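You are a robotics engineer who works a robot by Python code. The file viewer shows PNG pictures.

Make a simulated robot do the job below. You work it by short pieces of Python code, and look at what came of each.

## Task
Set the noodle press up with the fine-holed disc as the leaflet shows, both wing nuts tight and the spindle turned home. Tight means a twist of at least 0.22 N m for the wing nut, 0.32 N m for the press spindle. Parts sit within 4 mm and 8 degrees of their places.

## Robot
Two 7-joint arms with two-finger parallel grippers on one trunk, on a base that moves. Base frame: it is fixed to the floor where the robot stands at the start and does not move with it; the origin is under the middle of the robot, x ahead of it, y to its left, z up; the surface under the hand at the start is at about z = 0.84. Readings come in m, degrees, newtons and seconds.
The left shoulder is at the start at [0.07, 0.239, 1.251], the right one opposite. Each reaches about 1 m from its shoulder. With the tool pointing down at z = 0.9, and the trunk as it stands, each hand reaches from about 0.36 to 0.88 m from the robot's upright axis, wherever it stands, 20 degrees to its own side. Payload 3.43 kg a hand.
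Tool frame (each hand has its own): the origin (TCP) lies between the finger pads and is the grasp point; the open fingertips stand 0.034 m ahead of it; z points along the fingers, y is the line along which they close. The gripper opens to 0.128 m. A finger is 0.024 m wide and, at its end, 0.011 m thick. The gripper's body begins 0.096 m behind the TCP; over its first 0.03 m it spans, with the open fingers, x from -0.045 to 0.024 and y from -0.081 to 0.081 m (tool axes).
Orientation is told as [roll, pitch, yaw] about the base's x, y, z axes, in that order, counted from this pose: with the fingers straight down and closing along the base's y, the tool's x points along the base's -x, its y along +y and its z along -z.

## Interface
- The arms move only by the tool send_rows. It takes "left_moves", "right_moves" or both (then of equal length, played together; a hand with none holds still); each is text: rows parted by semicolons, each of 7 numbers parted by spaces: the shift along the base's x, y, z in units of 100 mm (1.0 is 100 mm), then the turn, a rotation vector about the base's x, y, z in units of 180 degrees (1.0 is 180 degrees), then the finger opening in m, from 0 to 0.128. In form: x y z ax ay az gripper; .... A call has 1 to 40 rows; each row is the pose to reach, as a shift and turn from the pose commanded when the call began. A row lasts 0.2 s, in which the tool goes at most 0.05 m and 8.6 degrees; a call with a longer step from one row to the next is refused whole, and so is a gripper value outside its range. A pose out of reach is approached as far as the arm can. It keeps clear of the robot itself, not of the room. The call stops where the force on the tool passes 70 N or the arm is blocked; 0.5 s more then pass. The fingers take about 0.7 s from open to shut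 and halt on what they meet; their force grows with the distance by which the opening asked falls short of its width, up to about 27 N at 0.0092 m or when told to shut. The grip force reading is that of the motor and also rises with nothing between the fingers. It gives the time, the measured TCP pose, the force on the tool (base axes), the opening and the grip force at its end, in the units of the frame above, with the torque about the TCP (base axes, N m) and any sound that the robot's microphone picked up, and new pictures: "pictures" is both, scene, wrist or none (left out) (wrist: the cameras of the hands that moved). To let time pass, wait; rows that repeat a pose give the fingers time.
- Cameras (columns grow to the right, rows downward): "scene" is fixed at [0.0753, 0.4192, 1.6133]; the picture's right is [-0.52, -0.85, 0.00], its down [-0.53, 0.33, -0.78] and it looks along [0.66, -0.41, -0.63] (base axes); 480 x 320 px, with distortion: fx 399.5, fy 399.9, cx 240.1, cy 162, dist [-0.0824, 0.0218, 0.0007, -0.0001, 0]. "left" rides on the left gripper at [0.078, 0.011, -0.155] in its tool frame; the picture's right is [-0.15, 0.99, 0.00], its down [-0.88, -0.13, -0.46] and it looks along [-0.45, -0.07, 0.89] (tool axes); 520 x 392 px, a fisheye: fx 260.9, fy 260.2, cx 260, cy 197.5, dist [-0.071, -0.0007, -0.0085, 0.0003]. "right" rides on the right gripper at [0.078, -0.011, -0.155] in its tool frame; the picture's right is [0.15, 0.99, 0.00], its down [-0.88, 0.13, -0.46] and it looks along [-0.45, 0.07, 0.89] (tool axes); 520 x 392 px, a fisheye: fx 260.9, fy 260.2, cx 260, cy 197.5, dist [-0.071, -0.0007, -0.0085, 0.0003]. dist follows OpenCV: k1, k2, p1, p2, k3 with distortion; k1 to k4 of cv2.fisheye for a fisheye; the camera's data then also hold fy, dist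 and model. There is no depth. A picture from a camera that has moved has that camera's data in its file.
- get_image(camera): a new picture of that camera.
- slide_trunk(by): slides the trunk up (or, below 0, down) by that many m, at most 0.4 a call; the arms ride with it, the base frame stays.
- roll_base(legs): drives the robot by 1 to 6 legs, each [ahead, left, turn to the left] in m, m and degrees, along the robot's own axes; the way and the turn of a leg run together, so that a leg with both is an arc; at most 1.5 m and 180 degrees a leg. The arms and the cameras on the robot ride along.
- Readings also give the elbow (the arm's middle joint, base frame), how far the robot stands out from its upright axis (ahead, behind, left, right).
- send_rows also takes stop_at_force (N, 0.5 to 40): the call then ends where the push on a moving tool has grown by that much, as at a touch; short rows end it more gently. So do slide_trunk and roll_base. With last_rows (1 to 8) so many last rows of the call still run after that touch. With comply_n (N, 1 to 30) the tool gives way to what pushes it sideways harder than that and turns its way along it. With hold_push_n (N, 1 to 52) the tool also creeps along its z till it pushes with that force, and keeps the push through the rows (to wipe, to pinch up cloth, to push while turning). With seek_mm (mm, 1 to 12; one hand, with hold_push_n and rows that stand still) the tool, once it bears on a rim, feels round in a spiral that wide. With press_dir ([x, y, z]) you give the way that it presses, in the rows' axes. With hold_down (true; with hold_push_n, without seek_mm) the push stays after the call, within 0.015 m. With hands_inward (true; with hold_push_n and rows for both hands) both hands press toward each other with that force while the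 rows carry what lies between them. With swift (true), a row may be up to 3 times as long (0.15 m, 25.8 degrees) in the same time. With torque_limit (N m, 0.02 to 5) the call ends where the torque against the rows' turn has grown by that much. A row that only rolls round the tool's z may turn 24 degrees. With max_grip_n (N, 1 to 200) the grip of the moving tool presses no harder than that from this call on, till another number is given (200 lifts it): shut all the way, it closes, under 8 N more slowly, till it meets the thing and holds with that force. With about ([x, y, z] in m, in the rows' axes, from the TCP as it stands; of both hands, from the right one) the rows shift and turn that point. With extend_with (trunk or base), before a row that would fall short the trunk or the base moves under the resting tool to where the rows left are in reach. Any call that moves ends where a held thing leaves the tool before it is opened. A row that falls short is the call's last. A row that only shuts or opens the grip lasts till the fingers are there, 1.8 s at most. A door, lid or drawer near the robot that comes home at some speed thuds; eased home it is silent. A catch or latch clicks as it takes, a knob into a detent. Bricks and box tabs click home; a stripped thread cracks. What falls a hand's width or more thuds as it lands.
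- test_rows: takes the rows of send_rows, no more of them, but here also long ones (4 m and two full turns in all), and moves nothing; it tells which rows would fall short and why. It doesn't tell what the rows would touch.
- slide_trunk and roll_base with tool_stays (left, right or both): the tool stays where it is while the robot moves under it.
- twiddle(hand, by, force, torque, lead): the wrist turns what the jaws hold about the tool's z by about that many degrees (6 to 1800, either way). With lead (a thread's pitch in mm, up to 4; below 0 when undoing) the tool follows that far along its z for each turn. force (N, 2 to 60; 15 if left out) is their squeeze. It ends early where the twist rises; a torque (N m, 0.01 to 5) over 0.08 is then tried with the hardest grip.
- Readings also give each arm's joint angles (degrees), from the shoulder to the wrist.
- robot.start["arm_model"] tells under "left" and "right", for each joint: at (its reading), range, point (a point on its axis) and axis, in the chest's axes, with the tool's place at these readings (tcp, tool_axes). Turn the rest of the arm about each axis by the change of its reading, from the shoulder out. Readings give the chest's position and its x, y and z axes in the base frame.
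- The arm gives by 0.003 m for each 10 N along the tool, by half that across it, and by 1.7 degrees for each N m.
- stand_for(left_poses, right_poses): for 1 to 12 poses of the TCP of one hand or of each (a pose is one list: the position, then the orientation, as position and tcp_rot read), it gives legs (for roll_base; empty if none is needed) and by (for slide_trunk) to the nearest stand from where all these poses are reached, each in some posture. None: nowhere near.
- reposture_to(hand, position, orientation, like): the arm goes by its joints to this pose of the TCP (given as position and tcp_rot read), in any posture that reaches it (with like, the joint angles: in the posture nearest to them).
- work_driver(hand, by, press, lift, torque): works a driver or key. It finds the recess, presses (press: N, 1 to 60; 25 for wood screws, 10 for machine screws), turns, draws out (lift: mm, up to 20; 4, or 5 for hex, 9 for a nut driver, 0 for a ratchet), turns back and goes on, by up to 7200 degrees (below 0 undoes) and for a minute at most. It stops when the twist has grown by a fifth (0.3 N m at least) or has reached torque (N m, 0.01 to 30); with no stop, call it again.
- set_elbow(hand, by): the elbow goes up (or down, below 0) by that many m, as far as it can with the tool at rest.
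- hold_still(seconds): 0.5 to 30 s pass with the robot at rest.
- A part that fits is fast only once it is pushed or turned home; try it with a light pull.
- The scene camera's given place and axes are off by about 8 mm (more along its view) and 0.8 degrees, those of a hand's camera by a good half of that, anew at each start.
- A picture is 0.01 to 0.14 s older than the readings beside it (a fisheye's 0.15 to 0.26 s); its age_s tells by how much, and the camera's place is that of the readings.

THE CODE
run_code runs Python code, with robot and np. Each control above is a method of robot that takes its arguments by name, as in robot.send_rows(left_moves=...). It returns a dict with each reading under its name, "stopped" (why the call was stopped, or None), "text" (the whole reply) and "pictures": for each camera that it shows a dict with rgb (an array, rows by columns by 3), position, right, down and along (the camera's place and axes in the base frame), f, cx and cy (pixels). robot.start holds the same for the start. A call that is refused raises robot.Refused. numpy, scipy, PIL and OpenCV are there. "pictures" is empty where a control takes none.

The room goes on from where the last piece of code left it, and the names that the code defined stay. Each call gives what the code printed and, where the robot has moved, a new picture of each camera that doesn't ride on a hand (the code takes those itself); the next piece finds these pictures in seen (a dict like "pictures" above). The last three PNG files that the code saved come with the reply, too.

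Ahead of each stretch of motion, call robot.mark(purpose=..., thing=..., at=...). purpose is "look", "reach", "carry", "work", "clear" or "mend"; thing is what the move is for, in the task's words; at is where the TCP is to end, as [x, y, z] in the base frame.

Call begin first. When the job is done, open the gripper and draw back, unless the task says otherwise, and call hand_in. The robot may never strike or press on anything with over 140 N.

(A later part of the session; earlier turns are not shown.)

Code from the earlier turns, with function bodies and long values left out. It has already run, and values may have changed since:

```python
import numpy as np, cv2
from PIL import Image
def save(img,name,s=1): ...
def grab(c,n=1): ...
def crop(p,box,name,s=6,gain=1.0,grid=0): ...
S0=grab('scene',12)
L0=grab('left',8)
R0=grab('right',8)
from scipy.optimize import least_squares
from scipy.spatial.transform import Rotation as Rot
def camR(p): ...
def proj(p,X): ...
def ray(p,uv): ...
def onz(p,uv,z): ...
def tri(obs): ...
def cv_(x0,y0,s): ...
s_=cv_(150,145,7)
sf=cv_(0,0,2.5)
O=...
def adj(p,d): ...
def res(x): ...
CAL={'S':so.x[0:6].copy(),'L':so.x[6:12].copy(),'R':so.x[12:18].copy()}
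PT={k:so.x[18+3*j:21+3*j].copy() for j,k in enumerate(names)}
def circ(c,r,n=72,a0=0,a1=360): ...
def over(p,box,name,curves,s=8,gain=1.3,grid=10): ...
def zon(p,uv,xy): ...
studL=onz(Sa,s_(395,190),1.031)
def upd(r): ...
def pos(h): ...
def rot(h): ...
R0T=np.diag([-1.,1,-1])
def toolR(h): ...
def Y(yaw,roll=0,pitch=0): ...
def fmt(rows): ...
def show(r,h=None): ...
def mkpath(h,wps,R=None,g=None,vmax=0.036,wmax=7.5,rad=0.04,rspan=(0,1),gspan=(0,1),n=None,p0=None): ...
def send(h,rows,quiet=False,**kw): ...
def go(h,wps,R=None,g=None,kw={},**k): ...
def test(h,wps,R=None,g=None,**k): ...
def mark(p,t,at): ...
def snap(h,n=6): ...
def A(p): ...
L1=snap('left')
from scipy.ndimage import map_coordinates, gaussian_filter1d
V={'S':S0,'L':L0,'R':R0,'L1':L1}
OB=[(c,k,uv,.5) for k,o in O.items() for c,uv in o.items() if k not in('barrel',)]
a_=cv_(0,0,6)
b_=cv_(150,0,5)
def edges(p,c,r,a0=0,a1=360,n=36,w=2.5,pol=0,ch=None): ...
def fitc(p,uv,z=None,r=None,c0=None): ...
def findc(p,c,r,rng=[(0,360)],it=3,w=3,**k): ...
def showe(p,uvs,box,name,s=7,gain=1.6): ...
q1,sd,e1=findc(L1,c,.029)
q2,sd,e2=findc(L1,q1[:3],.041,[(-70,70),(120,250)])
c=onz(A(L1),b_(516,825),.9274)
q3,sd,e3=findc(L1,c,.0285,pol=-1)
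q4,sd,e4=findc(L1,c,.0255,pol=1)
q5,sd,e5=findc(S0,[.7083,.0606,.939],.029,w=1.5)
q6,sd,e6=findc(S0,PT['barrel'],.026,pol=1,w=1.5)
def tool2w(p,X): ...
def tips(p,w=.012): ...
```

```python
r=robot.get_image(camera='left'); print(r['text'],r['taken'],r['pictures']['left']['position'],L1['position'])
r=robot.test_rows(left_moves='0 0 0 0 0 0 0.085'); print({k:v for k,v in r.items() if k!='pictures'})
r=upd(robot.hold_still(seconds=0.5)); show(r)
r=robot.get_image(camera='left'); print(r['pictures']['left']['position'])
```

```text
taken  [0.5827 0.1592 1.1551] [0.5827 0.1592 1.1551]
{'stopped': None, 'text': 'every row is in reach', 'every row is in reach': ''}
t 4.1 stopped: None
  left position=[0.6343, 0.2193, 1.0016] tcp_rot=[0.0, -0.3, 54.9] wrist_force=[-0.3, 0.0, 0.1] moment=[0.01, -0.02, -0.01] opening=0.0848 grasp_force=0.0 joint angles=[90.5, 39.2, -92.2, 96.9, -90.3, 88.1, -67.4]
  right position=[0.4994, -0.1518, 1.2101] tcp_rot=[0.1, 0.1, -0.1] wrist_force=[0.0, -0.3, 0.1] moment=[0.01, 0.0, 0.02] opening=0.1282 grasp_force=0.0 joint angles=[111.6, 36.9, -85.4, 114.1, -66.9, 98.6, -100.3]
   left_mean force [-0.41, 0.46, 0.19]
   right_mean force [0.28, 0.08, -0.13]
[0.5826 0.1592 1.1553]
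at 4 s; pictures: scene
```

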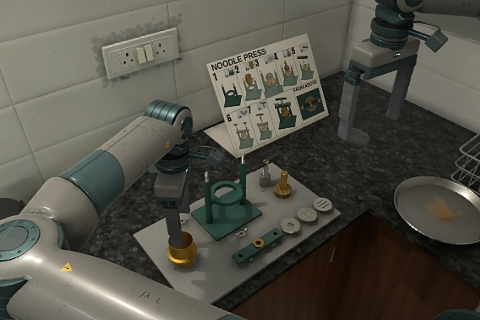

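```python
NOM={'L':(np.array([.078,.011,-.155]),camR(L1)@L1['tR']),}
Mx=camR(L1)@L1['tR']; NOM['R']=(np.array([.078,-.011,-.155]),np.diag([-1,1,1])@Mx@np.diag([1,-1,1]))
def toolcam(c):
    q={k:L0[k] for k in('f','fy','cx','cy','dist','model')}; q['position']=NOM[c][0]; q['right'],q['down'],q['along']=NOM[c][1]; q['cam']=c; return q
def camtool(p):
    Rt=camR(p).T@NOM[p['cam']][1]; return p['position']-Rt@NOM[p['cam']][0],Rt
a_=cv_(150,130,6); b_=cv_(160,130,6)
TIP=[('L',.1282,1,-1,a_(141,280),.5),('L',.1282,-1,-1,a_(184,428),.5),('L',.1282,1,1,a_(1112,140),.7),('L',.1282,-1,1,a_(1116,295),1.5),
('L',.0848,1,-1,b_(225,256),.5),('L',.0848,-1,-1,b_(265,408),.5),('L',.0848,1,1,b_(890,155),.8),
('R',.1282,1,-1,b_(143,118),.6),('R',.1282,-1,-1,b_(136,283),.5),('R',.1282,1,1,b_(1111,255),.5),('R',.1282,-1,1,b_(1068,405),.7)]
CO=[('L1','ringI',e1,.7),('L1','ringO',e2,.7),('L1','barO',e3,.7),('L1','barI',e4,.7),('S','ringI',e5,1.5),('S','barI',e6,1.2)]
CDEF={'ringI':['ring',.0288],'ringO':['ring',.041],'barO':['barrel',.028],'barI':['barrel',.0257]}
PT['ring']=np.array([.71,.059,.939])
VD={}
def BA(sp=.0012,sr=.002,verbose=True,usetcp=False):
    pn=sorted(set([o[1] for o in OB]+[CDEF[o[1]][0] for o in CO])); cn=sorted(set(o[1] for o in CO)); vn=[v for v in V if V[v]['cam']!='S']
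    i0=18; i1=i0+3*len(pn); i2=i1+len(cn); i3=i2+6*len(vn)
    Vv={v:{k:x for k,x in p.items() if k!='rgb'} for v,p in V.items()}
    if usetcp:
        for v in vn: Vv[v]['position']=V[v]['tp']+V[v]['tR']@NOM[V[v]['cam']][0]
    def un(x):
        cal={c:x[6*i:6*i+6] for i,c in enumerate('SLR')}
        pt={k:x[i0+3*j:i0+3*j+3] for j,k in enumerate(pn)}; rr=dict(zip(cn,x[i1:i2])); vd={v:x[i2+6*j:i2+6*j+6] for j,v in enumerate(vn)}
        return cal,pt,rr,vd
    byv={v:[o for o in OB if o[0]==v] for v in V}
    crays=[ray(Vv[v],uv)@camR(Vv[v]).T for v,k,uv,s in CO]
    def res(x,lab=None):
        cal,pt,rr,vd=un(x); out=[]
        cs={v:adj(p,cal[p['cam']]+vd.get(v,0)) for v,p in Vv.items()}
        for v,os in byv.items():
            if not os: continue
            e=proj(cs[v],[pt[o[1]] for o in os])-np.array([o[2] for o in os]); out.append((e/np.array([o[3] for o in os])[:,None]).ravel())
            if lab is not None: lab+=[(v,o[1],ee.round(1)) for o,ee in zip(os,e) if np.abs(ee).max()>2*o[3]]
        for (v,k,uv,s),cr in zip(CO,crays):
            c=pt[CDEF[k][0]]; o=cs[v]['position']; d=cr@camR(cs[v]); X=o+d*((c[2]-o[2])/d[:,2])[:,None]
            out.append((np.linalg.norm(X[:,:2]-c[:2],axis=1)-rr[k])*cs[v]['f']/np.linalg.norm(c-o)/s)
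        tc={c:adj(toolcam(c),cal[c]) for c in 'LR'}
        for c,o,sx,sy,uv,s in TIP:
            e=proj(tc[c],[sx*(.012+x[i3]),sy*(o/2+x[i3+1]),.034])[0]-uv; out.append(e/s)
            if lab is not None and np.abs(e).max()>2*s: lab.append((c,o,sx,sy,e.round(1)))
        for c,(a,b) in zip('SLR',[(.008,.01),(.004,.007),(.004,.007)]): out+= [cal[c][:3]/a,cal[c][3:]/b]
        for v in vn: out+=[vd[v][:3]/sp,vd[v][3:]/sr]
        out.append(x[i3:]/.0007)
        mz=np.array([pt[k][2] for k in('matFL','matFR','matNL','matNR')]); out.append((mz-mz.mean())/.0005)
        out.append([(pt['studL'][2]-pt['studR'][2])/.0003,(pt['nutA'][2]-pt['nutB'][2])/.0003,(pt['holeL'][2]-pt['holeR'][2])/.0003])
        out.append(((pt['studL']+pt['studR'])/2-pt['ring'])[:2]/.0002)
        out.append([(np.linalg.norm(pt['studL']-pt['studR'])-np.linalg.norm(pt['holeL']-pt['holeR']))/.0002])
        return np.concatenate(out)
    x0=np.r_[np.concatenate([CAL[c] for c in 'SLR']),np.concatenate([PT[k] for k in pn]),[CDEF[k][1] for k in cn],np.zeros(6*len(vn)),0,0]
    s=least_squares(res,x0,loss='soft_l1',f_scale=1.5,x_scale=.001,max_nfev=25)
    cal,pt,rr,vd=un(s.x); CAL.update(cal); PT.update(pt); VD.update(vd)
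    for k in cn: CDEF[k][1]=rr[k]
    lab=[]; res(s.x,lab); print('cost',s.cost,'outl',lab,'tip',s.x[i3:])
    if verbose:
        for c in 'SLR': print(c,CAL[c])
        for v in vn: print(v,'dpos',camR(V[v]).T@vd[v][:3],'drot',vd[v][3:],'tcpread-camtcp',V[v]['tp']-camtool(V[v])[0])
        print({k:np.round(pt[k],4).tolist() for k in pn}); print({k:round(v,4) for k,v in rr.items()})
def rel(v,X):
    """where X lies from the real TCP of view v, in base axes"""
    p=V[v]; t,Rt=camtool(adj(p,VD[v])); return np.array(X)-t
BA(usetcp=True); BA(); print(rel('L1',PT['barrel']),rel('L1',PT['ring']))
```

```text
cost 30.991477014248858 outl [] tip [-0.0004  0.0011]
S [-0.0006 -0.0013 -0.0069 -0.0022 -0.0083 -0.0041]
L [ 0.0046  0.0012  0.0014 -0.0057 -0.0027 -0.0025]
R [-0.003   0.0026  0.0009  0.0023  0.0009 -0.001 ]
L dpos [-0.0008 -0.0003  0.0012] drot [-0.0002  0.001  -0.0004] tcpread-camtcp [ 0.0003 -0.0003  0.    ]
R dpos [ 0.      0.0006 -0.0004] drot [ 0.0001 -0.0004  0.0001] tcpread-camtcp [-0.0005 -0.0008  0.0001]
L1 dpos [ 0.0007 -0.0003 -0.0008] drot [-0.0004 -0.0004  0.0005] tcpread-camtcp [-0.0026  0.0019  0.0008]
{'barrel': [0.6407, 0.2221, 0.9226], 'baseNL': [0.6447, 0.1278, 0.8601], 'baseNR': [0.6611, -0.0182, 0.8608], 'fine': [0.5888, -0.1082, 0.8693], 'holeC': [0.5692, 0.0579, 0.8829], 'holeL': [0.5631, 0.1114, 0.8765], 'holeR': [0.5751, 0.004, 0.8765], 'matFL': [0.7786, 0.2954, 0.8504], 'matFR': [0.8318, -0.1712, 0.8502], 'matNL': [0.5005, 0.2645, 0.8501], 'matNR': [0.5553, -0.2016, 0.8502], 'nutA': [0.7451, 0.1732, 0.8631], 'nutB': [0.6286, 0.067, 0.8631], 'plung': [0.7002, -0.1138, 0.927], 'ring': [0.711, 0.0616, 0.9364], 'slot': [0.5952, -0.1675, 0.8695], 'spin': [0.759, -0.094, 0.9361], 'star': [0.5823, -0.0487, 0.8702], 'studL': [0.7049, 0.1153, 1.0274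], 'studR': [0.7172, 0.0079, 1.0273]}
{'barI': np.float64(0.0262), 'barO': np.float64(0.0287), 'ringI': np.float64(0.0287), 'ringO': np.float64(0.0413)}
cost 29.897865954677982 outl [('S', 'studR', array([ 0.2, -1. ]))] tip [-0.0005  0.0009]
S [-0.0003 -0.001  -0.0053 -0.0027 -0.0078 -0.0045]
L [ 0.0046  0.0009  0.002  -0.0042 -0.0029 -0.0028]
R [-0.0024  0.0025  0.0014  0.0028  0.004  -0.0008]
L dpos [-0.0001 -0.0006  0.001 ] drot [ 0.0005  0.0009 -0.0001] tcpread-camtcp [ 0.0003 -0.0003  0.    ]
R dpos [ 0.0002  0.0001 -0.0004] drot [0.0002 0.0002 0.0001] tcpread-camtcp [-0.0005 -0.0008  0.0001]
L1 dpos [-0.0001  0.0004 -0.0007] drot [-0.0007 -0.0009  0.0001] tcpread-camtcp [-0.0026  0.0019  0.0008]
{'barrel': [0.6426, 0.2213, 0.9208], 'baseNL': [0.6465, 0.127, 0.8585], 'baseNR': [0.6628, -0.0189, 0.8594], 'fine': [0.5903, -0.1089, 0.868], 'holeC': [0.5709, 0.0572, 0.8815], 'holeL': [0.5648, 0.1107, 0.875], 'holeR': [0.5767, 0.0034, 0.875], 'matFL': [0.7808, 0.2949, 0.8487], 'matFR': [0.8342, -0.1725, 0.8485], 'matNL': [0.5022, 0.2639, 0.8484], 'matNR': [0.5569, -0.2025, 0.8485], 'nutA': [0.7471, 0.1724, 0.8614], 'nutB': [0.6304, 0.0662, 0.8614], 'plung': [0.7018, -0.1144, 0.926], 'ring': [0.7123, 0.0609, 0.9354], 'slot': [0.5968, -0.1683, 0.8682], 'spin': [0.7606, -0.0947, 0.935], 'star': [0.5839, -0.0493, 0.8689], 'studL': [0.7061, 0.1145, 1.0264], 'studR': [0.7186, 0.0074, 1.0264]}
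{'barI': np.float64(0.0263), 'barO': np.float64(0.0287), 'ringI': np.float64(0.0286), 'ringO': np.float64(0.0412)}
[ 0.006   0.0035 -0.079 ] [ 0.0757 -0.1569 -0.0644]
at 4 s; pictures: none, as the robot has not moved
```

```python
def hold(rows,g,n=1):
    e=rows[-1].copy(); e[6]=g; return np.vstack([rows]+[e]*n)
p=pos('left'); d=rel('L1',PT['barrel'])
t=p+[d[0],d[1],d[2]+.012]
mark('reach','barrel',t)
rows=mkpath('left',[[t[0],t[1],p[2]-.025],t],Y(55),.085,vmax=.02)
r=send('left',hold(rows,0.0,2),max_grip_n=20)
L2=snap('left'); crop(L2,(130,90,400,300),'a.png',4,1.8,10);
```

```text
t 8.2 stopped: None
  left position=[0.6397, 0.2225, 0.9343] tcp_rot=[0.1, 0.3, 54.9] wrist_force=[-0.1, 0.3, 0.2] moment=[-0.03, -0.03, 0.02] opening=0.0 grasp_force=17.1 joint angles=[84.8, 38.6, -93.7, 94.2, -94.5, 83.2, -69.2]
   left_mean force [0.16, -0.24, 0.02]
   right_mean force [0.14, -0.13, 0.09]
   left joints allow a turn about the tool's z of [100.0, -240.0]
at 8 s; pictures: scene, a.png
```

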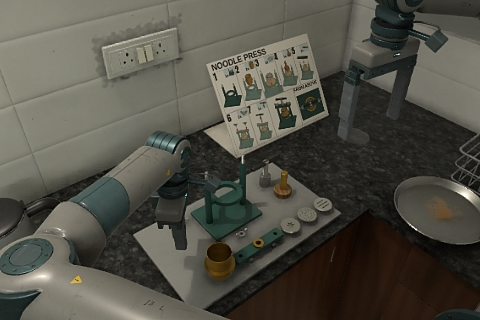

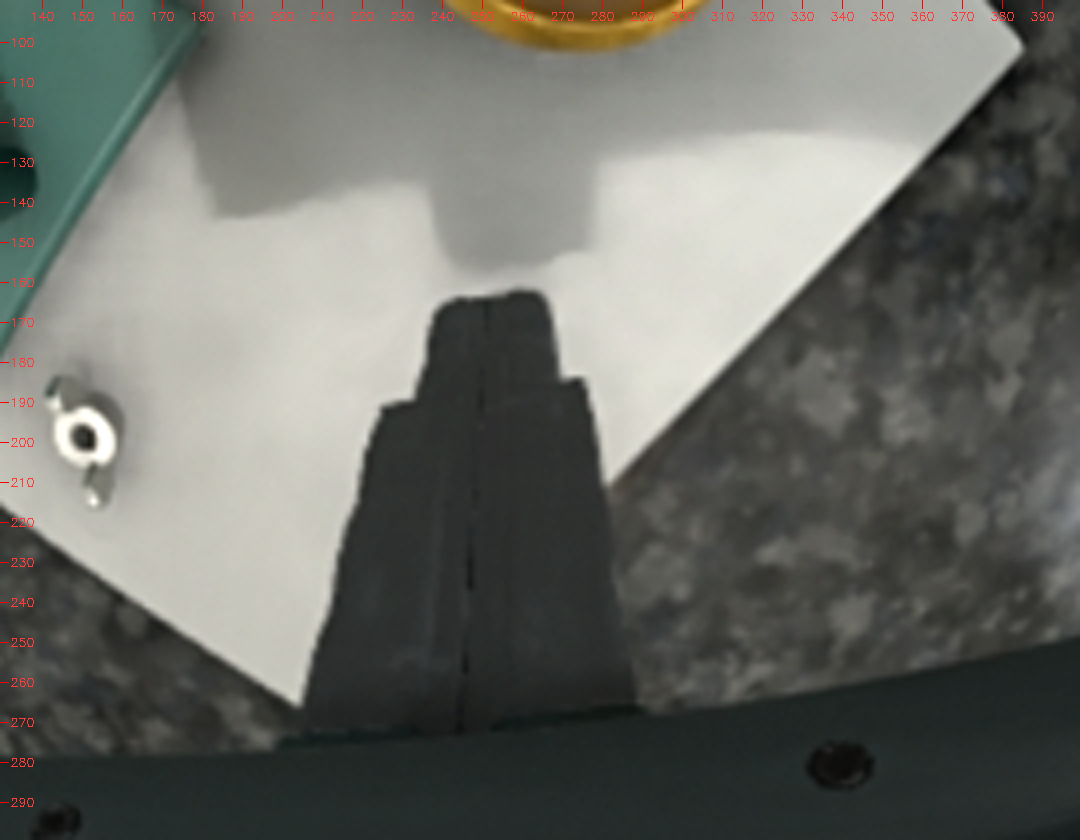

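```python
print(r['text'])
save(np.clip(L2['rgb']*1.5,0,255).astype(np.uint8),'a.png',2.5)
S2=snap('scene',10); crop(S2,(150,145,345,290),'b.png',7,1.4,10)
print(camtool(L2)[0],L2['tp'])
crop(L2,(120,0,360,130),'c.png',6,1.8,10);
```

```text
time_s: 8.2
left_position: [0.6397, 0.2225, 0.9343]
left_tcp_rot: [0.1, 0.3, 54.9]
left_wrist_force: [-0.1, 0.3, 0.2]
left_mean force: [0.16, -0.24, 0.02]
left_moment: [-0.03, -0.03, 0.02]
left_opening: 0.0
left_grasp_force: 17.1
left_joint angles: [84.8, 38.6, -93.7, 94.2, -94.5, 83.2, -69.2]
left_elbow: [0.4227, 0.4816, 1.2117]
right_position: [0.4994, -0.1518, 1.2101]
right_tcp_rot: [0.1, 0.1, -0.1]
right_wrist_force: [1.2, -0.9, -0.1]
right_mean force: [0.14, -0.13, 0.09]
right_moment: [0.0, 0.0, -0.01]
right_opening: 0.1282
right_grasp_force: 0.1
right_joint angles: [111.6, 36.9, -85.3, 114.1, -66.9, 98.6, -100.3]
right_elbow: [0.405, -0.4706, 1.3868]
left joints allow a turn about the tool's z of: [100.0, -240.0]
trunk travel left (down, up): [-0.731, 0.209]
robot x, y, heading: [-0.0017, 0.0029, 0.0]
stands out: [0.709, 0.299, 0.557, 0.54]
chest position: [0.0057, 0.0008, 1.2495]
chest axes: [[1.0, 0.0, -0.0044], [0.0, 1.0, -0.0002], [0.0044, 0.0002, 1.0]]
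[0.6418 0.2217 0.9335] [0.6397 0.2225 0.9343]
at 8 s; pictures: a.png, b.png, c.png
```

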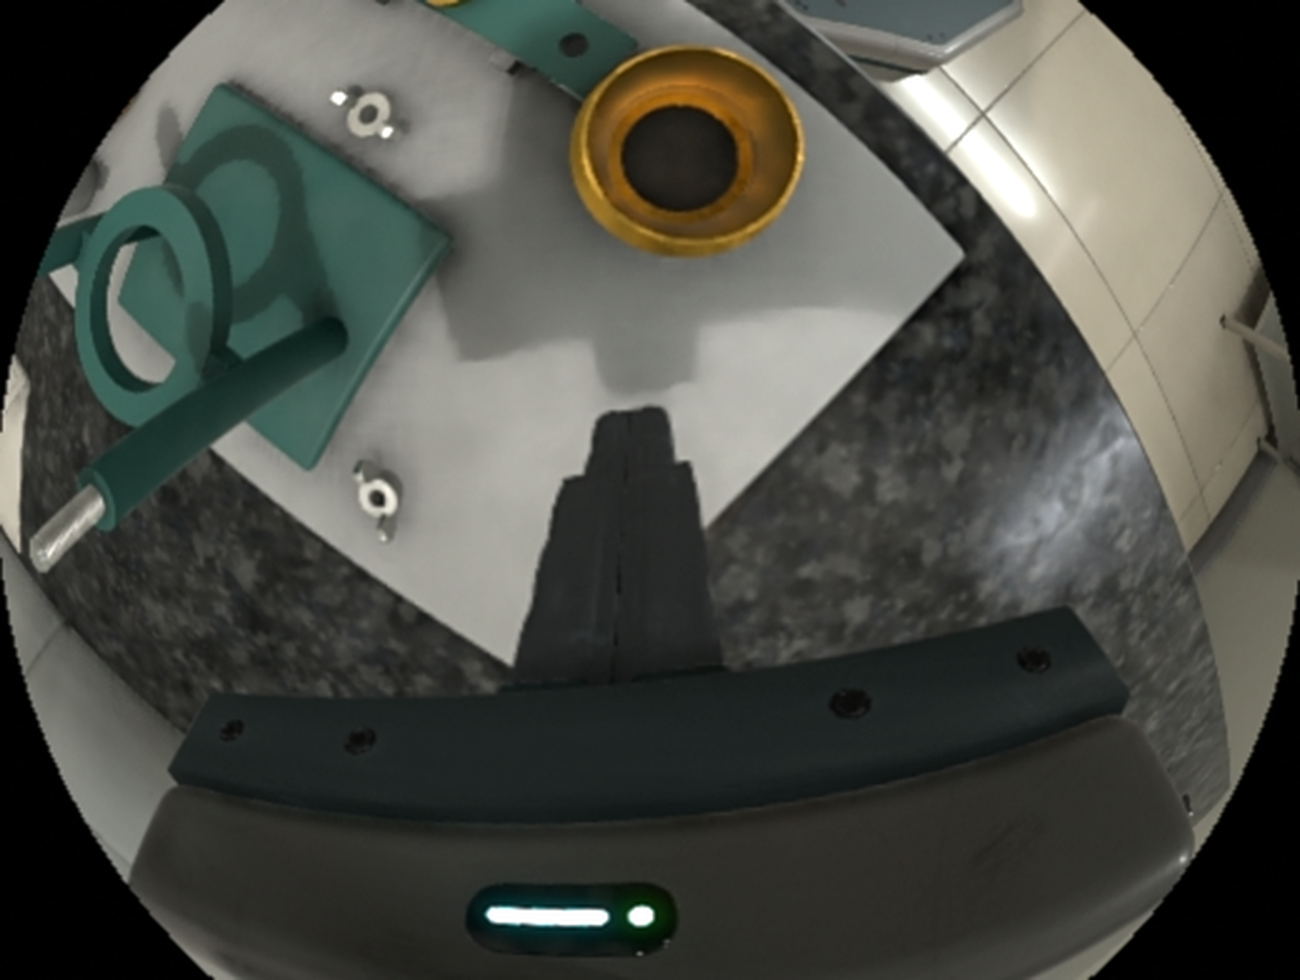

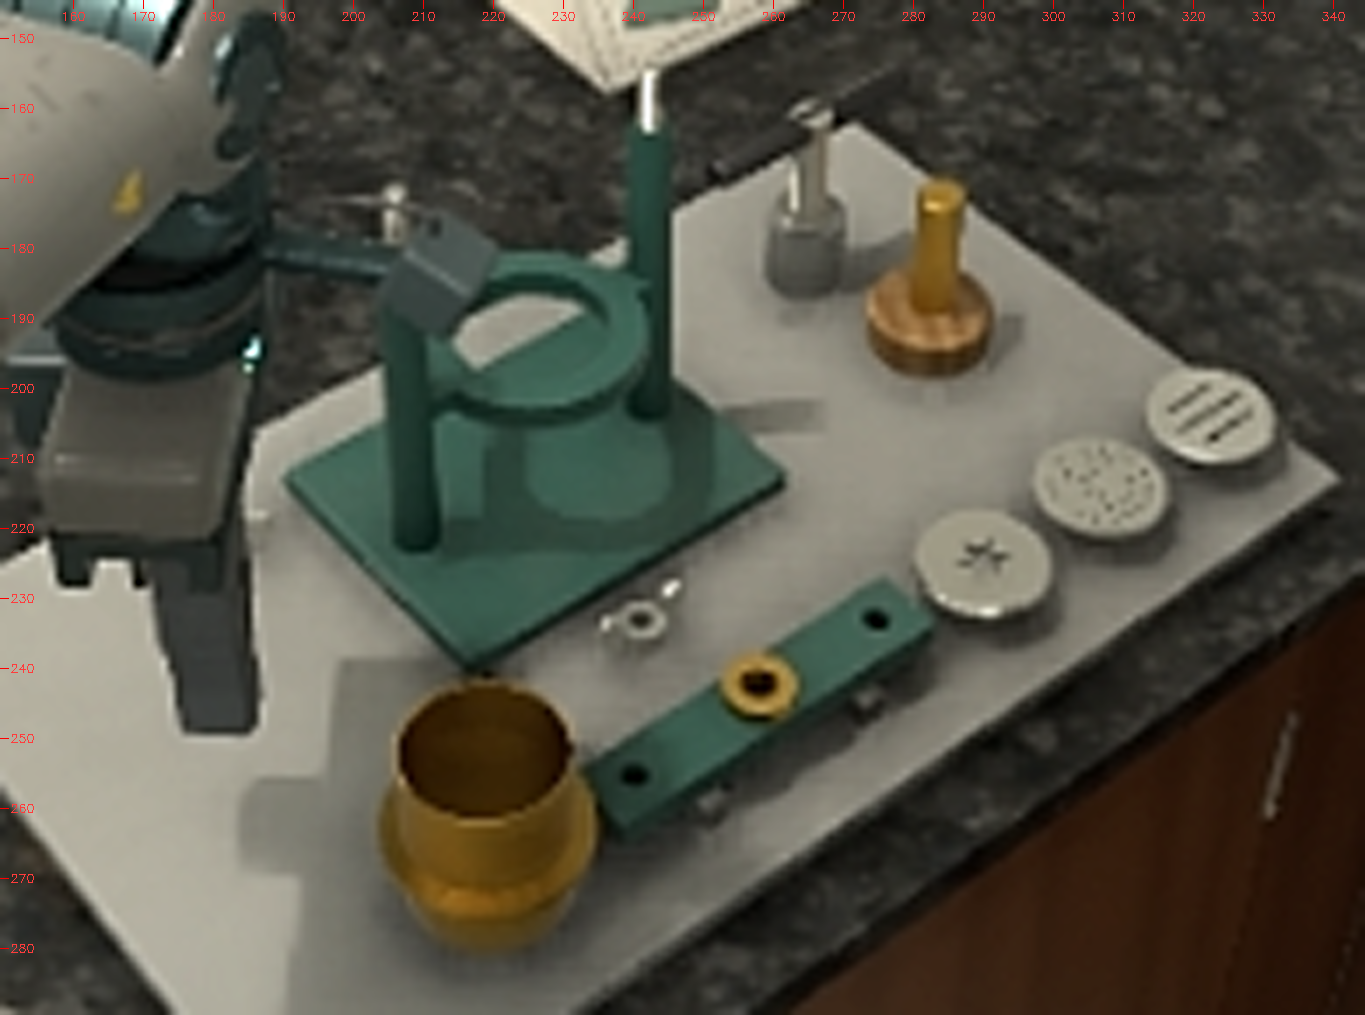

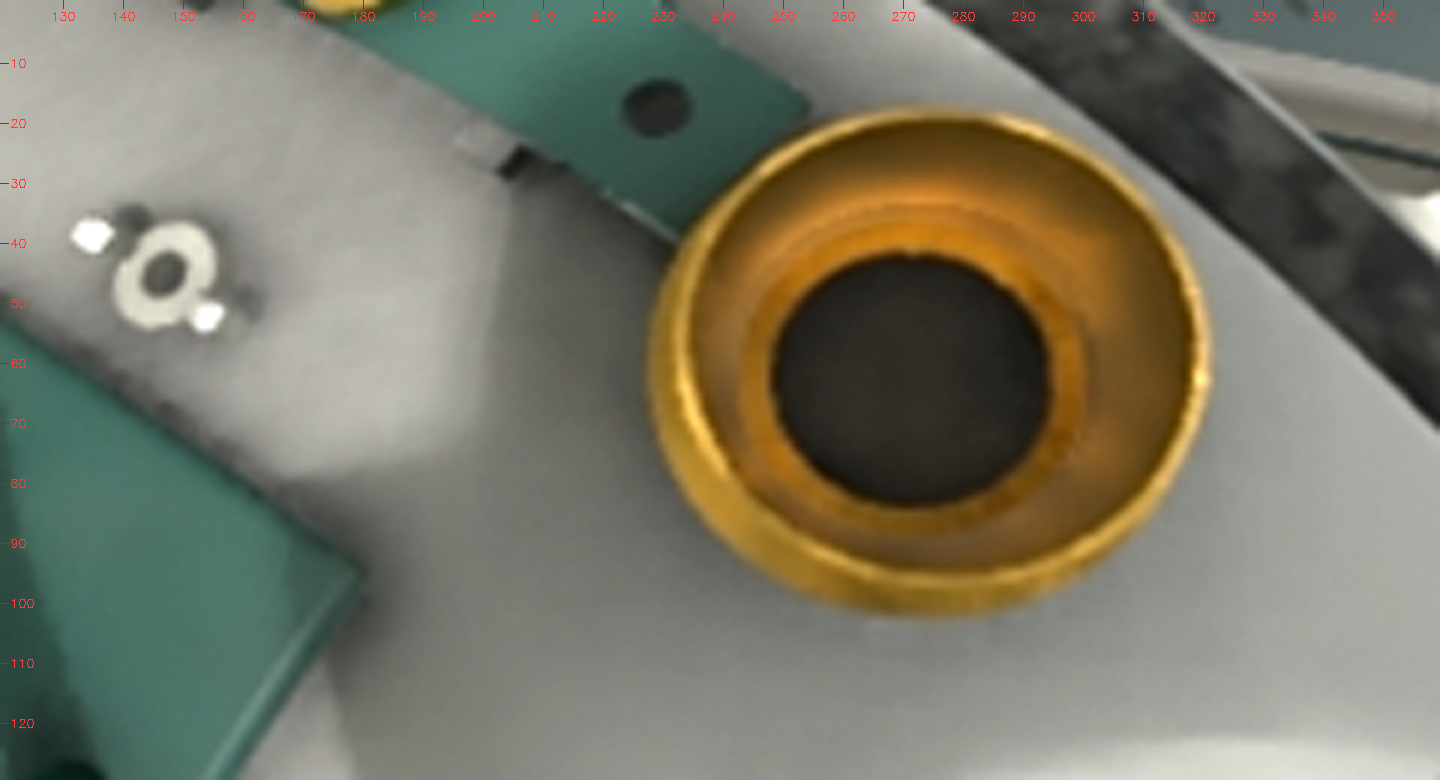

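```python
V['L2']=L2; V['S2']=S2
c_=cv_(120,0,6); d_=cv_(130,90,4)
for k,uv,s in [('nutB',c_(165,274),.4),('holeL',c_(657,108),.4),('nutA',d_(84,437),.4),('matNL',d_(1025,47),.5),('studL',sf(41,558),1)]: OB.append(('L2',k,uv,s))
TIP.append(('L',0.0-.002,1,1,d_(490,294),.8))
c=onz(A(L2),c_(942,350),.921)
q3,sd,e3=findc(L2,c,.0258,pol=1); print(q3,sd)
q1,sd,e1=findc(L2,PT['ring'],.029); print(q1,sd)
q2,sd,e2=findc(L2,PT['ring'],.041,[(-70,70),(120,250)]); print(q2,sd)
q4,sd,e4=findc(L2,onz(A(L2),c_(912,380),.853),.021,pol=1); print(q4,sd)
q6,sd,e6=findc(S2,q3[:3],.026,pol=1,w=1.5); print(q6,sd)
CDEF.update(bar2I=['barrel2',.026]); PT['barrel2']=q3[:3]
CO+=[('L2','bar2I',e3,.7),('S2','bar2I',e6,1.2),('L2','ringI',e1,.8),('L2','ringO',e2,.8)]
BA()
print('old barrel in tool',rel('L2',PT['barrel'])@L2['tR'],'new',rel('L2',PT['barrel2'])@L2['tR'])
b=PT['barrel'];b2=PT['barrel2']
over(A(L2),(20,0,400,300),'a.png',[circ(b,.028),circ([b[0],b[1],.899],.028),circ(PT['ring'],.029),circ(b2,.026),circ([b2[0],b2[1],.885],.035)],3,1.6)
over(A(S2),(190,230,250,290),'b.png',[circ(b2,.028),circ([b2[0],b2[1],.885],.035),circ([b2[0],b2[1],.889],.028),circ([b2[0],b2[1],.849],.028)],14,1.6);
```

```text
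[0.5673 0.1656 0.921  0.0267] 0.00011506962554656988
[0.7129 0.0617 0.9354 0.0288] 0.0003119379683048734
[0.7129 0.0619 0.9354 0.0413] 0.00026034364720026697
[0.5674 0.1654 0.853  0.0208] 0.00011805425286529991
[0.5669 0.1646 0.921  0.0263] 0.0005684677218292564
cost 39.4259868544168 outl [] tip [-0.0004  0.0011]
S [-0.0002 -0.0019 -0.0062 -0.0023 -0.0075 -0.0046]
L [ 0.0044  0.0009  0.0012 -0.0038 -0.0036 -0.003 ]
R [-0.0024  0.0024  0.0007  0.0032  0.0037 -0.0008]
L dpos [-0.0001 -0.0006  0.0011] drot [0.0004 0.0009 0.0001] tcpread-camtcp [ 0.0003 -0.0003  0.    ]
R dpos [ 0.0003  0.0002 -0.0004] drot [0.0002 0.0001 0.0001] tcpread-camtcp [-0.0005 -0.0008  0.0001]
L1 dpos [-0.0001  0.0011 -0.0005] drot [-0.0012 -0.0006  0.0004] tcpread-camtcp [-0.0026  0.0019  0.0008]
L2 dpos [-0.0001 -0.0007 -0.0002] drot [ 0.0004 -0.0003 -0.0004] tcpread-camtcp [-0.0021  0.0008  0.0008]
{'barrel': [0.6425, 0.2216, 0.9217], 'barrel2': [0.5671, 0.1647, 0.9213], 'baseNL': [0.6464, 0.1273, 0.8594], 'baseNR': [0.6627, -0.0186, 0.8601], 'fine': [0.5902, -0.1086, 0.8687], 'holeC': [0.5708, 0.0575, 0.8822], 'holeL': [0.5646, 0.1109, 0.8758], 'holeR': [0.5766, 0.0036, 0.8758], 'matFL': [0.7806, 0.2952, 0.8494], 'matFR': [0.8341, -0.1722, 0.8492], 'matNL': [0.5021, 0.2642, 0.8491], 'matNR': [0.5568, -0.2022, 0.8492], 'nutA': [0.7469, 0.1728, 0.8622], 'nutB': [0.6303, 0.0664, 0.8622], 'plung': [0.7017, -0.1142, 0.9267], 'ring': [0.7122, 0.0613, 0.9363], 'slot': [0.5967, -0.168, 0.8688], 'spin': [0.7605, -0.0944, 0.9358], 'star': [0.5838, -0.0491, 0.8696], 'studL': [0.7062, 0.1149, 1.027], 'studR': [0.7183, 0.0077, 1.027]}
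{'bar2I': np.float64(0.0268), 'barI': np.float64(0.0263), 'barO': np.float64(0.0287), 'ringI': np.float64(0.0286), 'ringO': np.float64(0.0411)}
old barrel in tool [-0.0009 -0.0004  0.0116] new [0.089  0.0286 0.0125]
at 8 s; pictures: a.png, b.png
```

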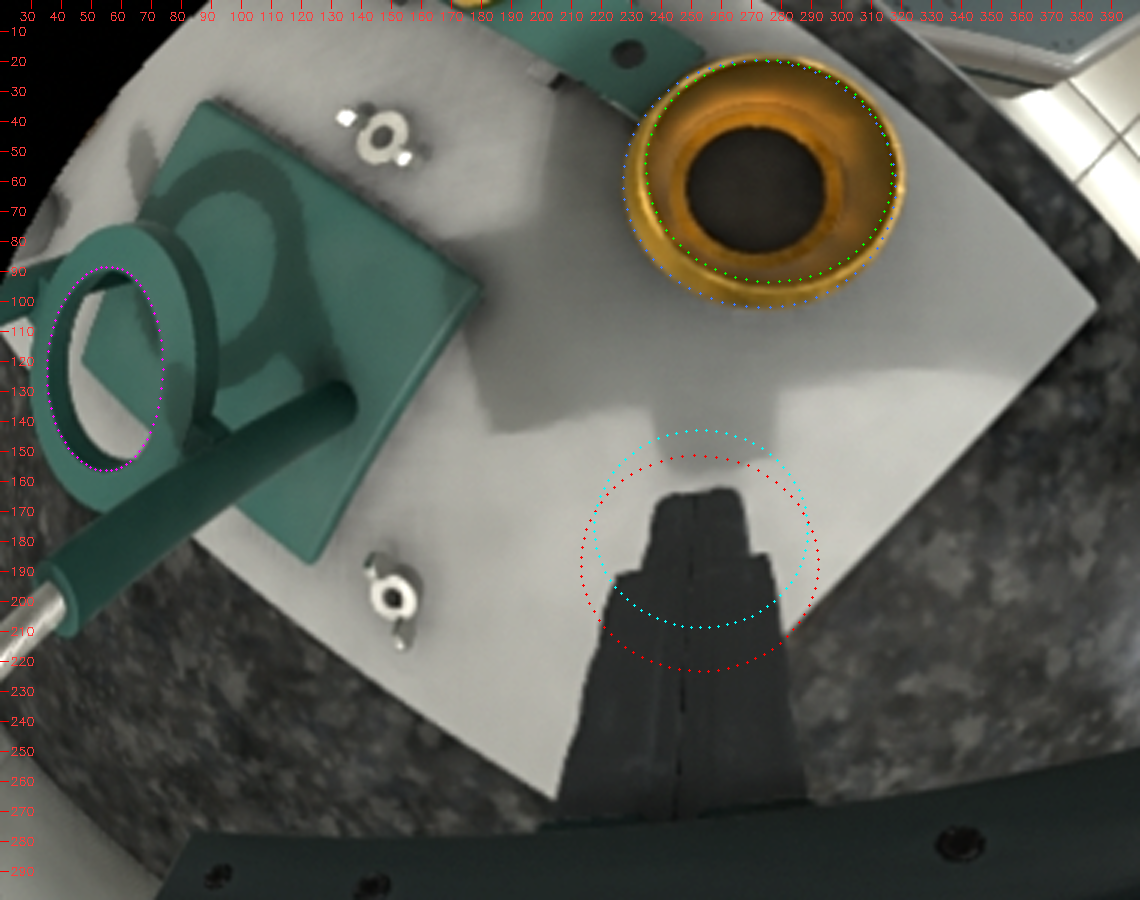

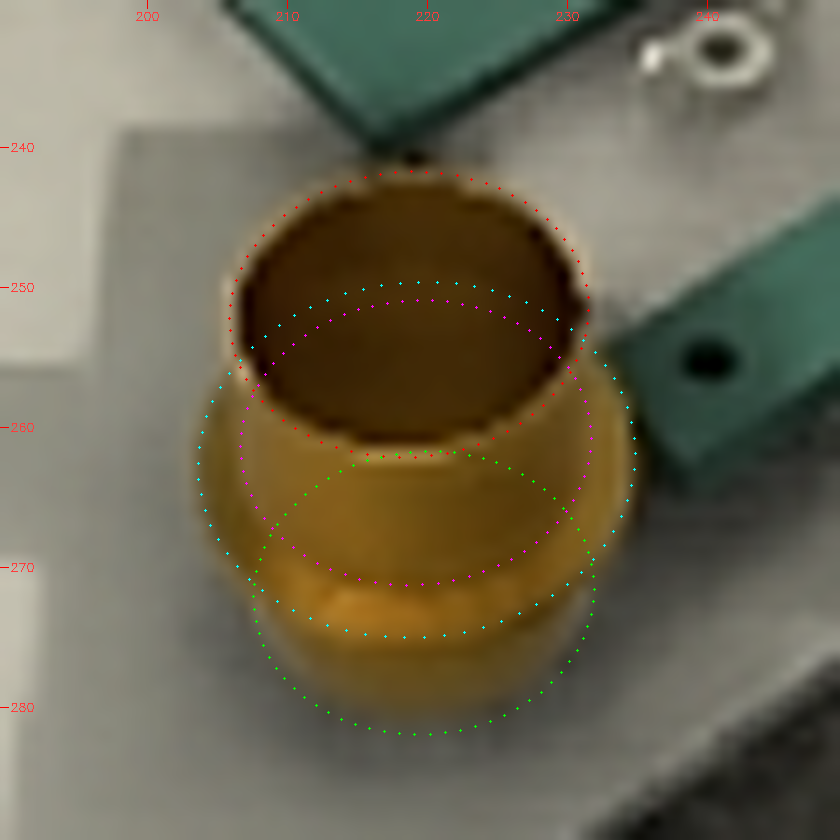

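```python
p=pos('left'); d=rel('L2',PT['barrel2']); t=p+[d[0],d[1],-.002]
mark('mend','barrel',t)
tx=L2['tR'][:,0].copy(); tx[2]=0
rows=mkpath('left',[t-.06*tx+[0,0,.004],t],Y(55),.09,vmax=.016,rad=.02); rows[:,6]=.09
r=send('left',rows)
L3=snap('left'); 
t3,R3=camtool(L3); print(t3)
q,sd,e=findc(L3,PT['barrel2'],.0266,pol=1); print(q,sd,(q[:3]-t3)@R3)
showe(L3,[e],(130,90,400,300),'a.png',4,1.8)
```

```text
t 10.4 stopped: None
  left position=[0.5675, 0.167, 0.9343] tcp_rot=[0.2, -0.3, 55.0] wrist_force=[0.0, -0.4, -0.8] moment=[0.03, -0.03, 0.01] opening=0.0899 grasp_force=0.1 joint angles=[84.5, 37.4, -94.9, 109.0, -97.3, 83.9, -52.9]
   left joints allow a turn about the tool's z of [120.0, -230.0]
[0.5675 0.166  0.9345]
[0.5674 0.1635 0.9213 0.0267] 0.00022959390876592178 [ 0.0022 -0.0014  0.0132]
at 10 s; pictures: scene, a.png
```

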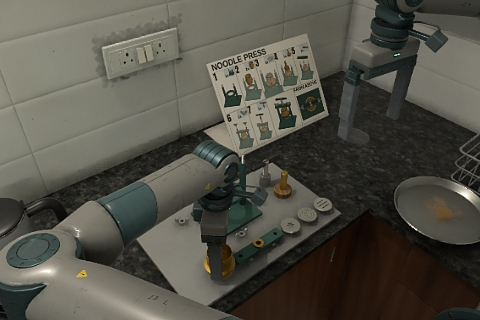

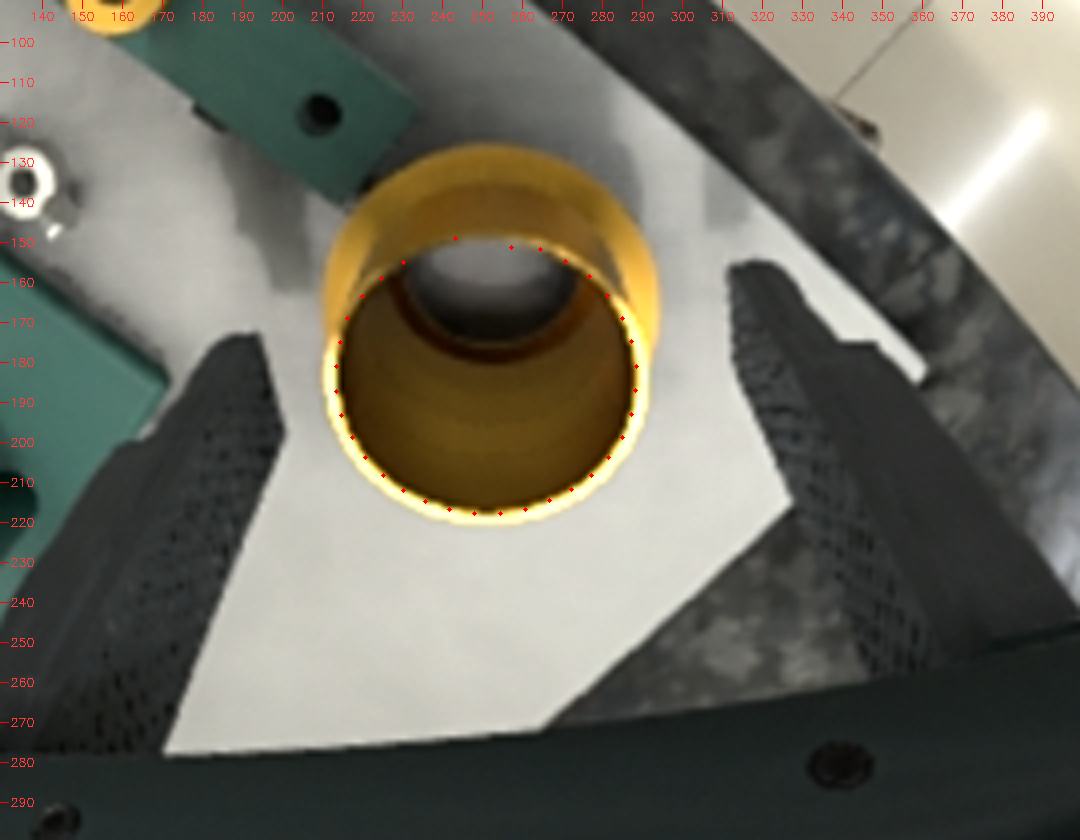

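```python
mark('mend','barrel',pos('left')+[0,-.0025,-.002])
rows=np.array([[0,-.012,-.01,0,0,0,.078],[0,-.025,-.02,0,0,0,.067],[0,-.025,-.02,0,0,0,.059],[0,-.025,-.02,0,0,0,.049]])
r=send('left',rows)
L4=snap('left'); t3,R3=camtool(L4); print(t3)
q,sd,e=findc(L4,q[:3],.0266,pol=1); print(q,sd,(q[:3]-t3)@R3)
showe(L4,[e],(130,90,400,300),'a.png',4,1.8)
```

```text
t 12.5 stopped: None
  left position=[0.5678, 0.1651, 0.9313] tcp_rot=[0.0, -0.2, 55.0] wrist_force=[0.6, 1.6, 0.3] moment=[0.02, -0.08, 0.03] opening=0.0556 grasp_force=16.2 joint angles=[84.2, 37.2, -94.9, 108.8, -97.5, 83.6, -52.8]
   left_mean force [0.44, 0.1, -0.04]
   right_mean force [0.07, 0.06, 0.1]
   left joints allow a turn about the tool's z of [120.0, -230.0]
[0.5671 0.1639 0.9327]
[0.5677 0.1647 0.9213 0.0268] 0.0002127897214427627 [-0.0009 -0.      0.0114]
at 13 s; pictures: scene, a.png
```

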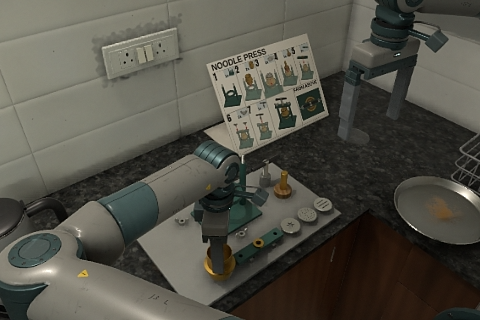

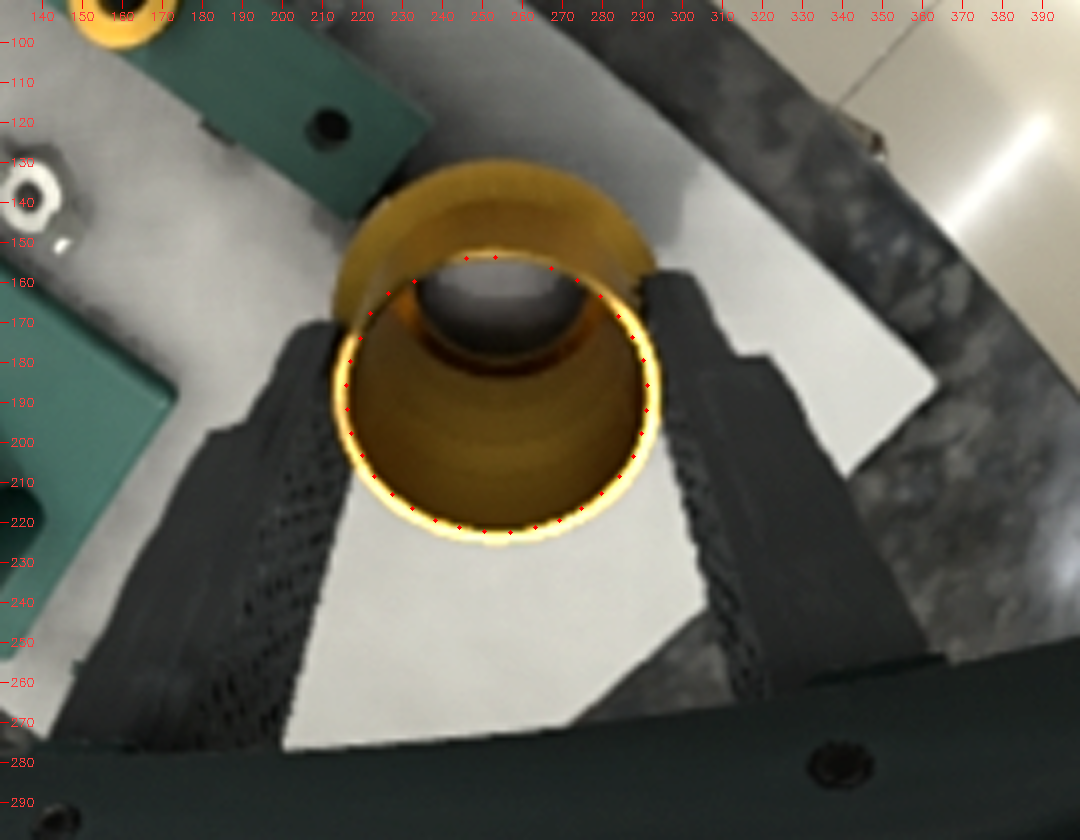

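```python
def pose(h):
    p=dict(robot.get_image(camera=h)['pictures'][h]); p['cam']=h[0].upper(); return camtool(p)
def pos(h): return pose(h)[0]
def rot(h): return Rot.from_matrix(pose(h)[1]@R0T)
print(pos('left'),rot('left').as_euler('xyz',degrees=True),pos('right'),rot('right').as_euler('xyz',degrees=True))
p=pos('left'); c=PT['ring']
mark('carry','barrel',[c[0],c[1],.987])
r=go('left',[[p[0],p[1],1.02],[.625,.052,1.05],[c[0],c[1],1.05],[c[0],c[1],1.03]],Y(82),rspan=(.15,.7),vmax=.03)
L5=snap('left'); print(L5['tp']); save(np.clip(L5['rgb']*1.6,0,255).astype(np.uint8),'a.png',2.5)
S3=snap('scene'); crop(S3,(170,120,290,250),'b.png',7,1.6,10);
```

```text
[0.5671 0.1639 0.9327] [ 0.0404 -0.1756 54.9854] [ 0.4998 -0.1514  1.2099] [-0.0221  0.1363  0.0118]
t 16.3 stopped: None
  left position=[0.7111, 0.0619, 1.0271] tcp_rot=[-0.1, 0.3, 82.3] wrist_force=[0.3, -0.7, -2.5] moment=[-0.01, 0.0, -0.02] opening=0.0557 grasp_force=16.3 joint angles=[91.8, 15.9, -90.5, 72.2, -88.4, 90.1, -41.4]
   left joints allow a turn about the tool's z of [130.0, -210.0]
[0.7115 0.0605 1.0274]
at 16 s; pictures: scene, a.png, b.png
```

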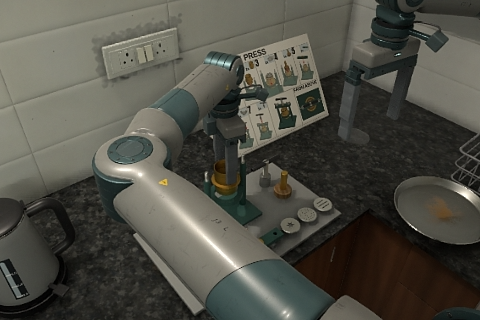

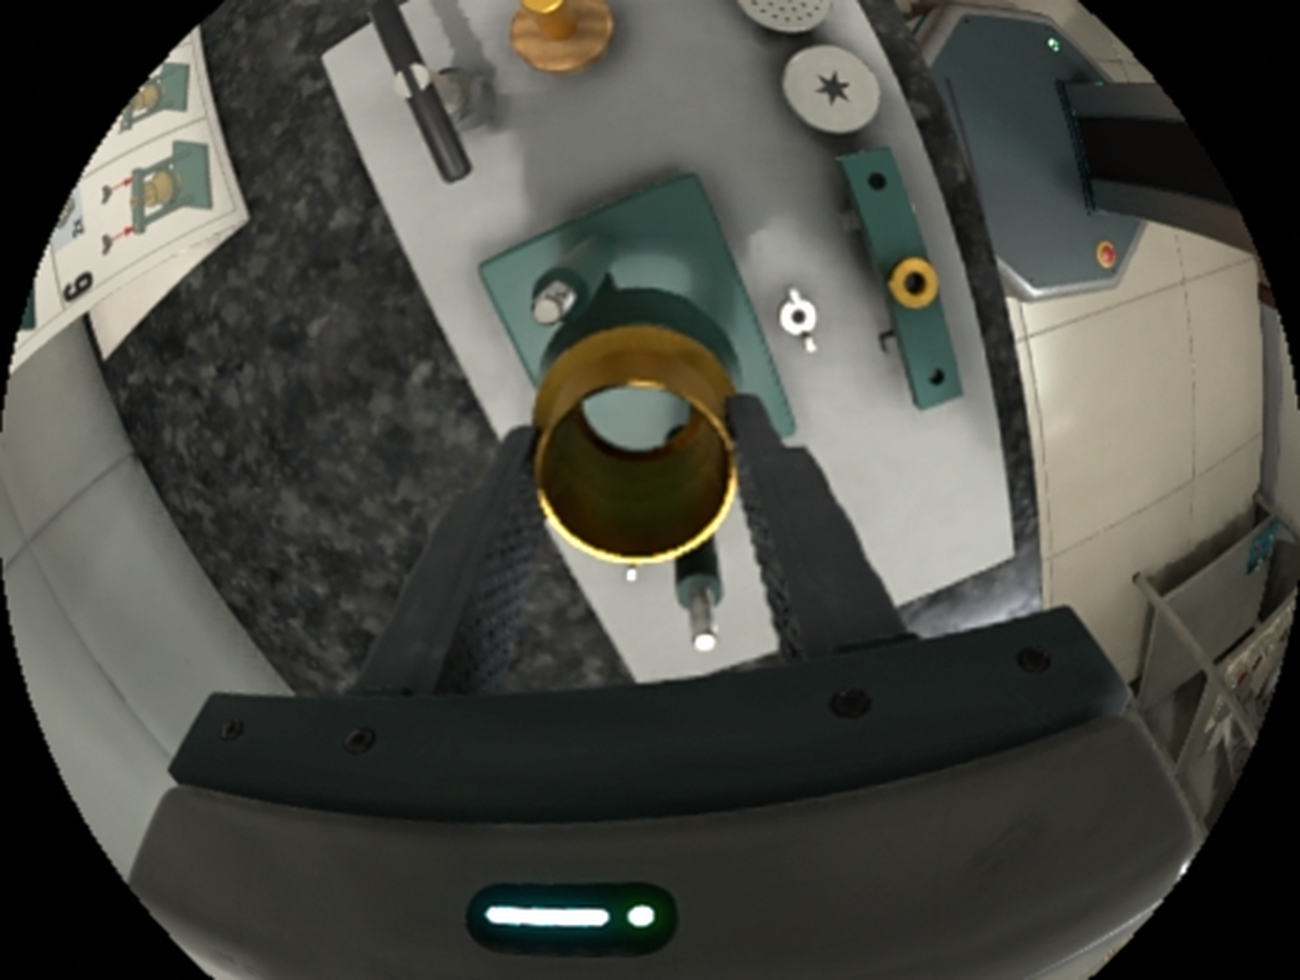

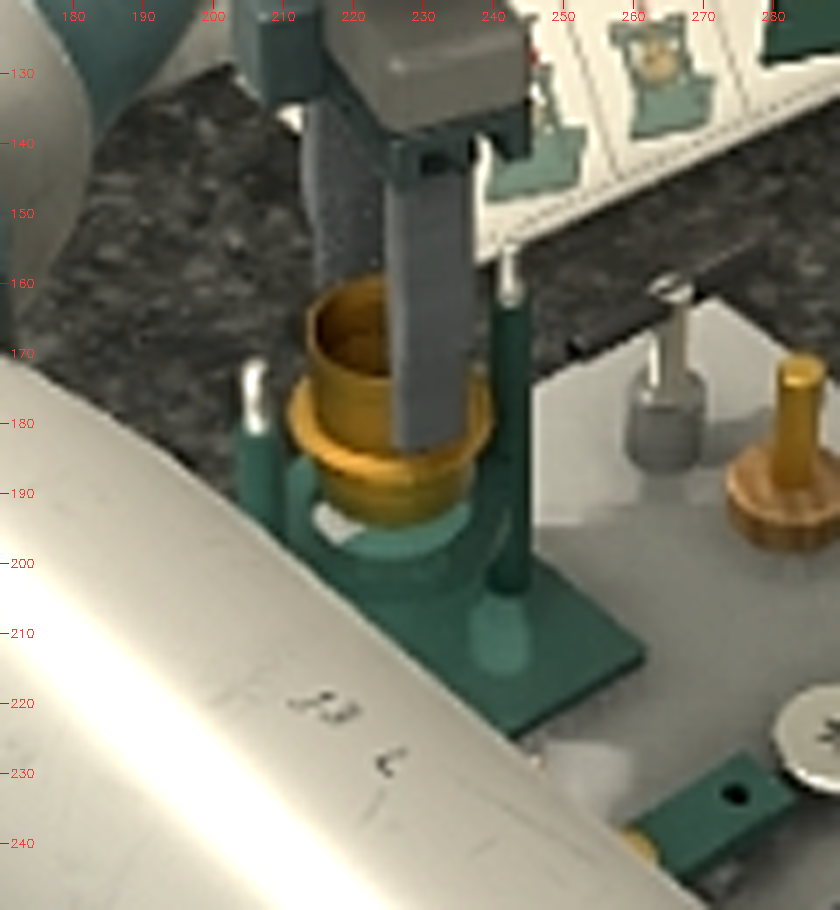

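```python
V['L5']=L5
ks=['studL','studR','holeL','holeR','holeC','nutB','star','spin','matFR','matNL']
over(A(L5),(180,90,330,275),'a.png',[[PT[k]] for k in ks]+[circ(PT['ring'],.041)],6,1.6);
over(A(L5),(290,0,420,235),'b.png',[[PT[k]] for k in ks],5,1.6);
over(A(L5),(110,0,260,100),'c.png',[[PT[k]] for k in ks],8,1.6);
```

```text
at 16 s; pictures: a.png, b.png, c.png
```

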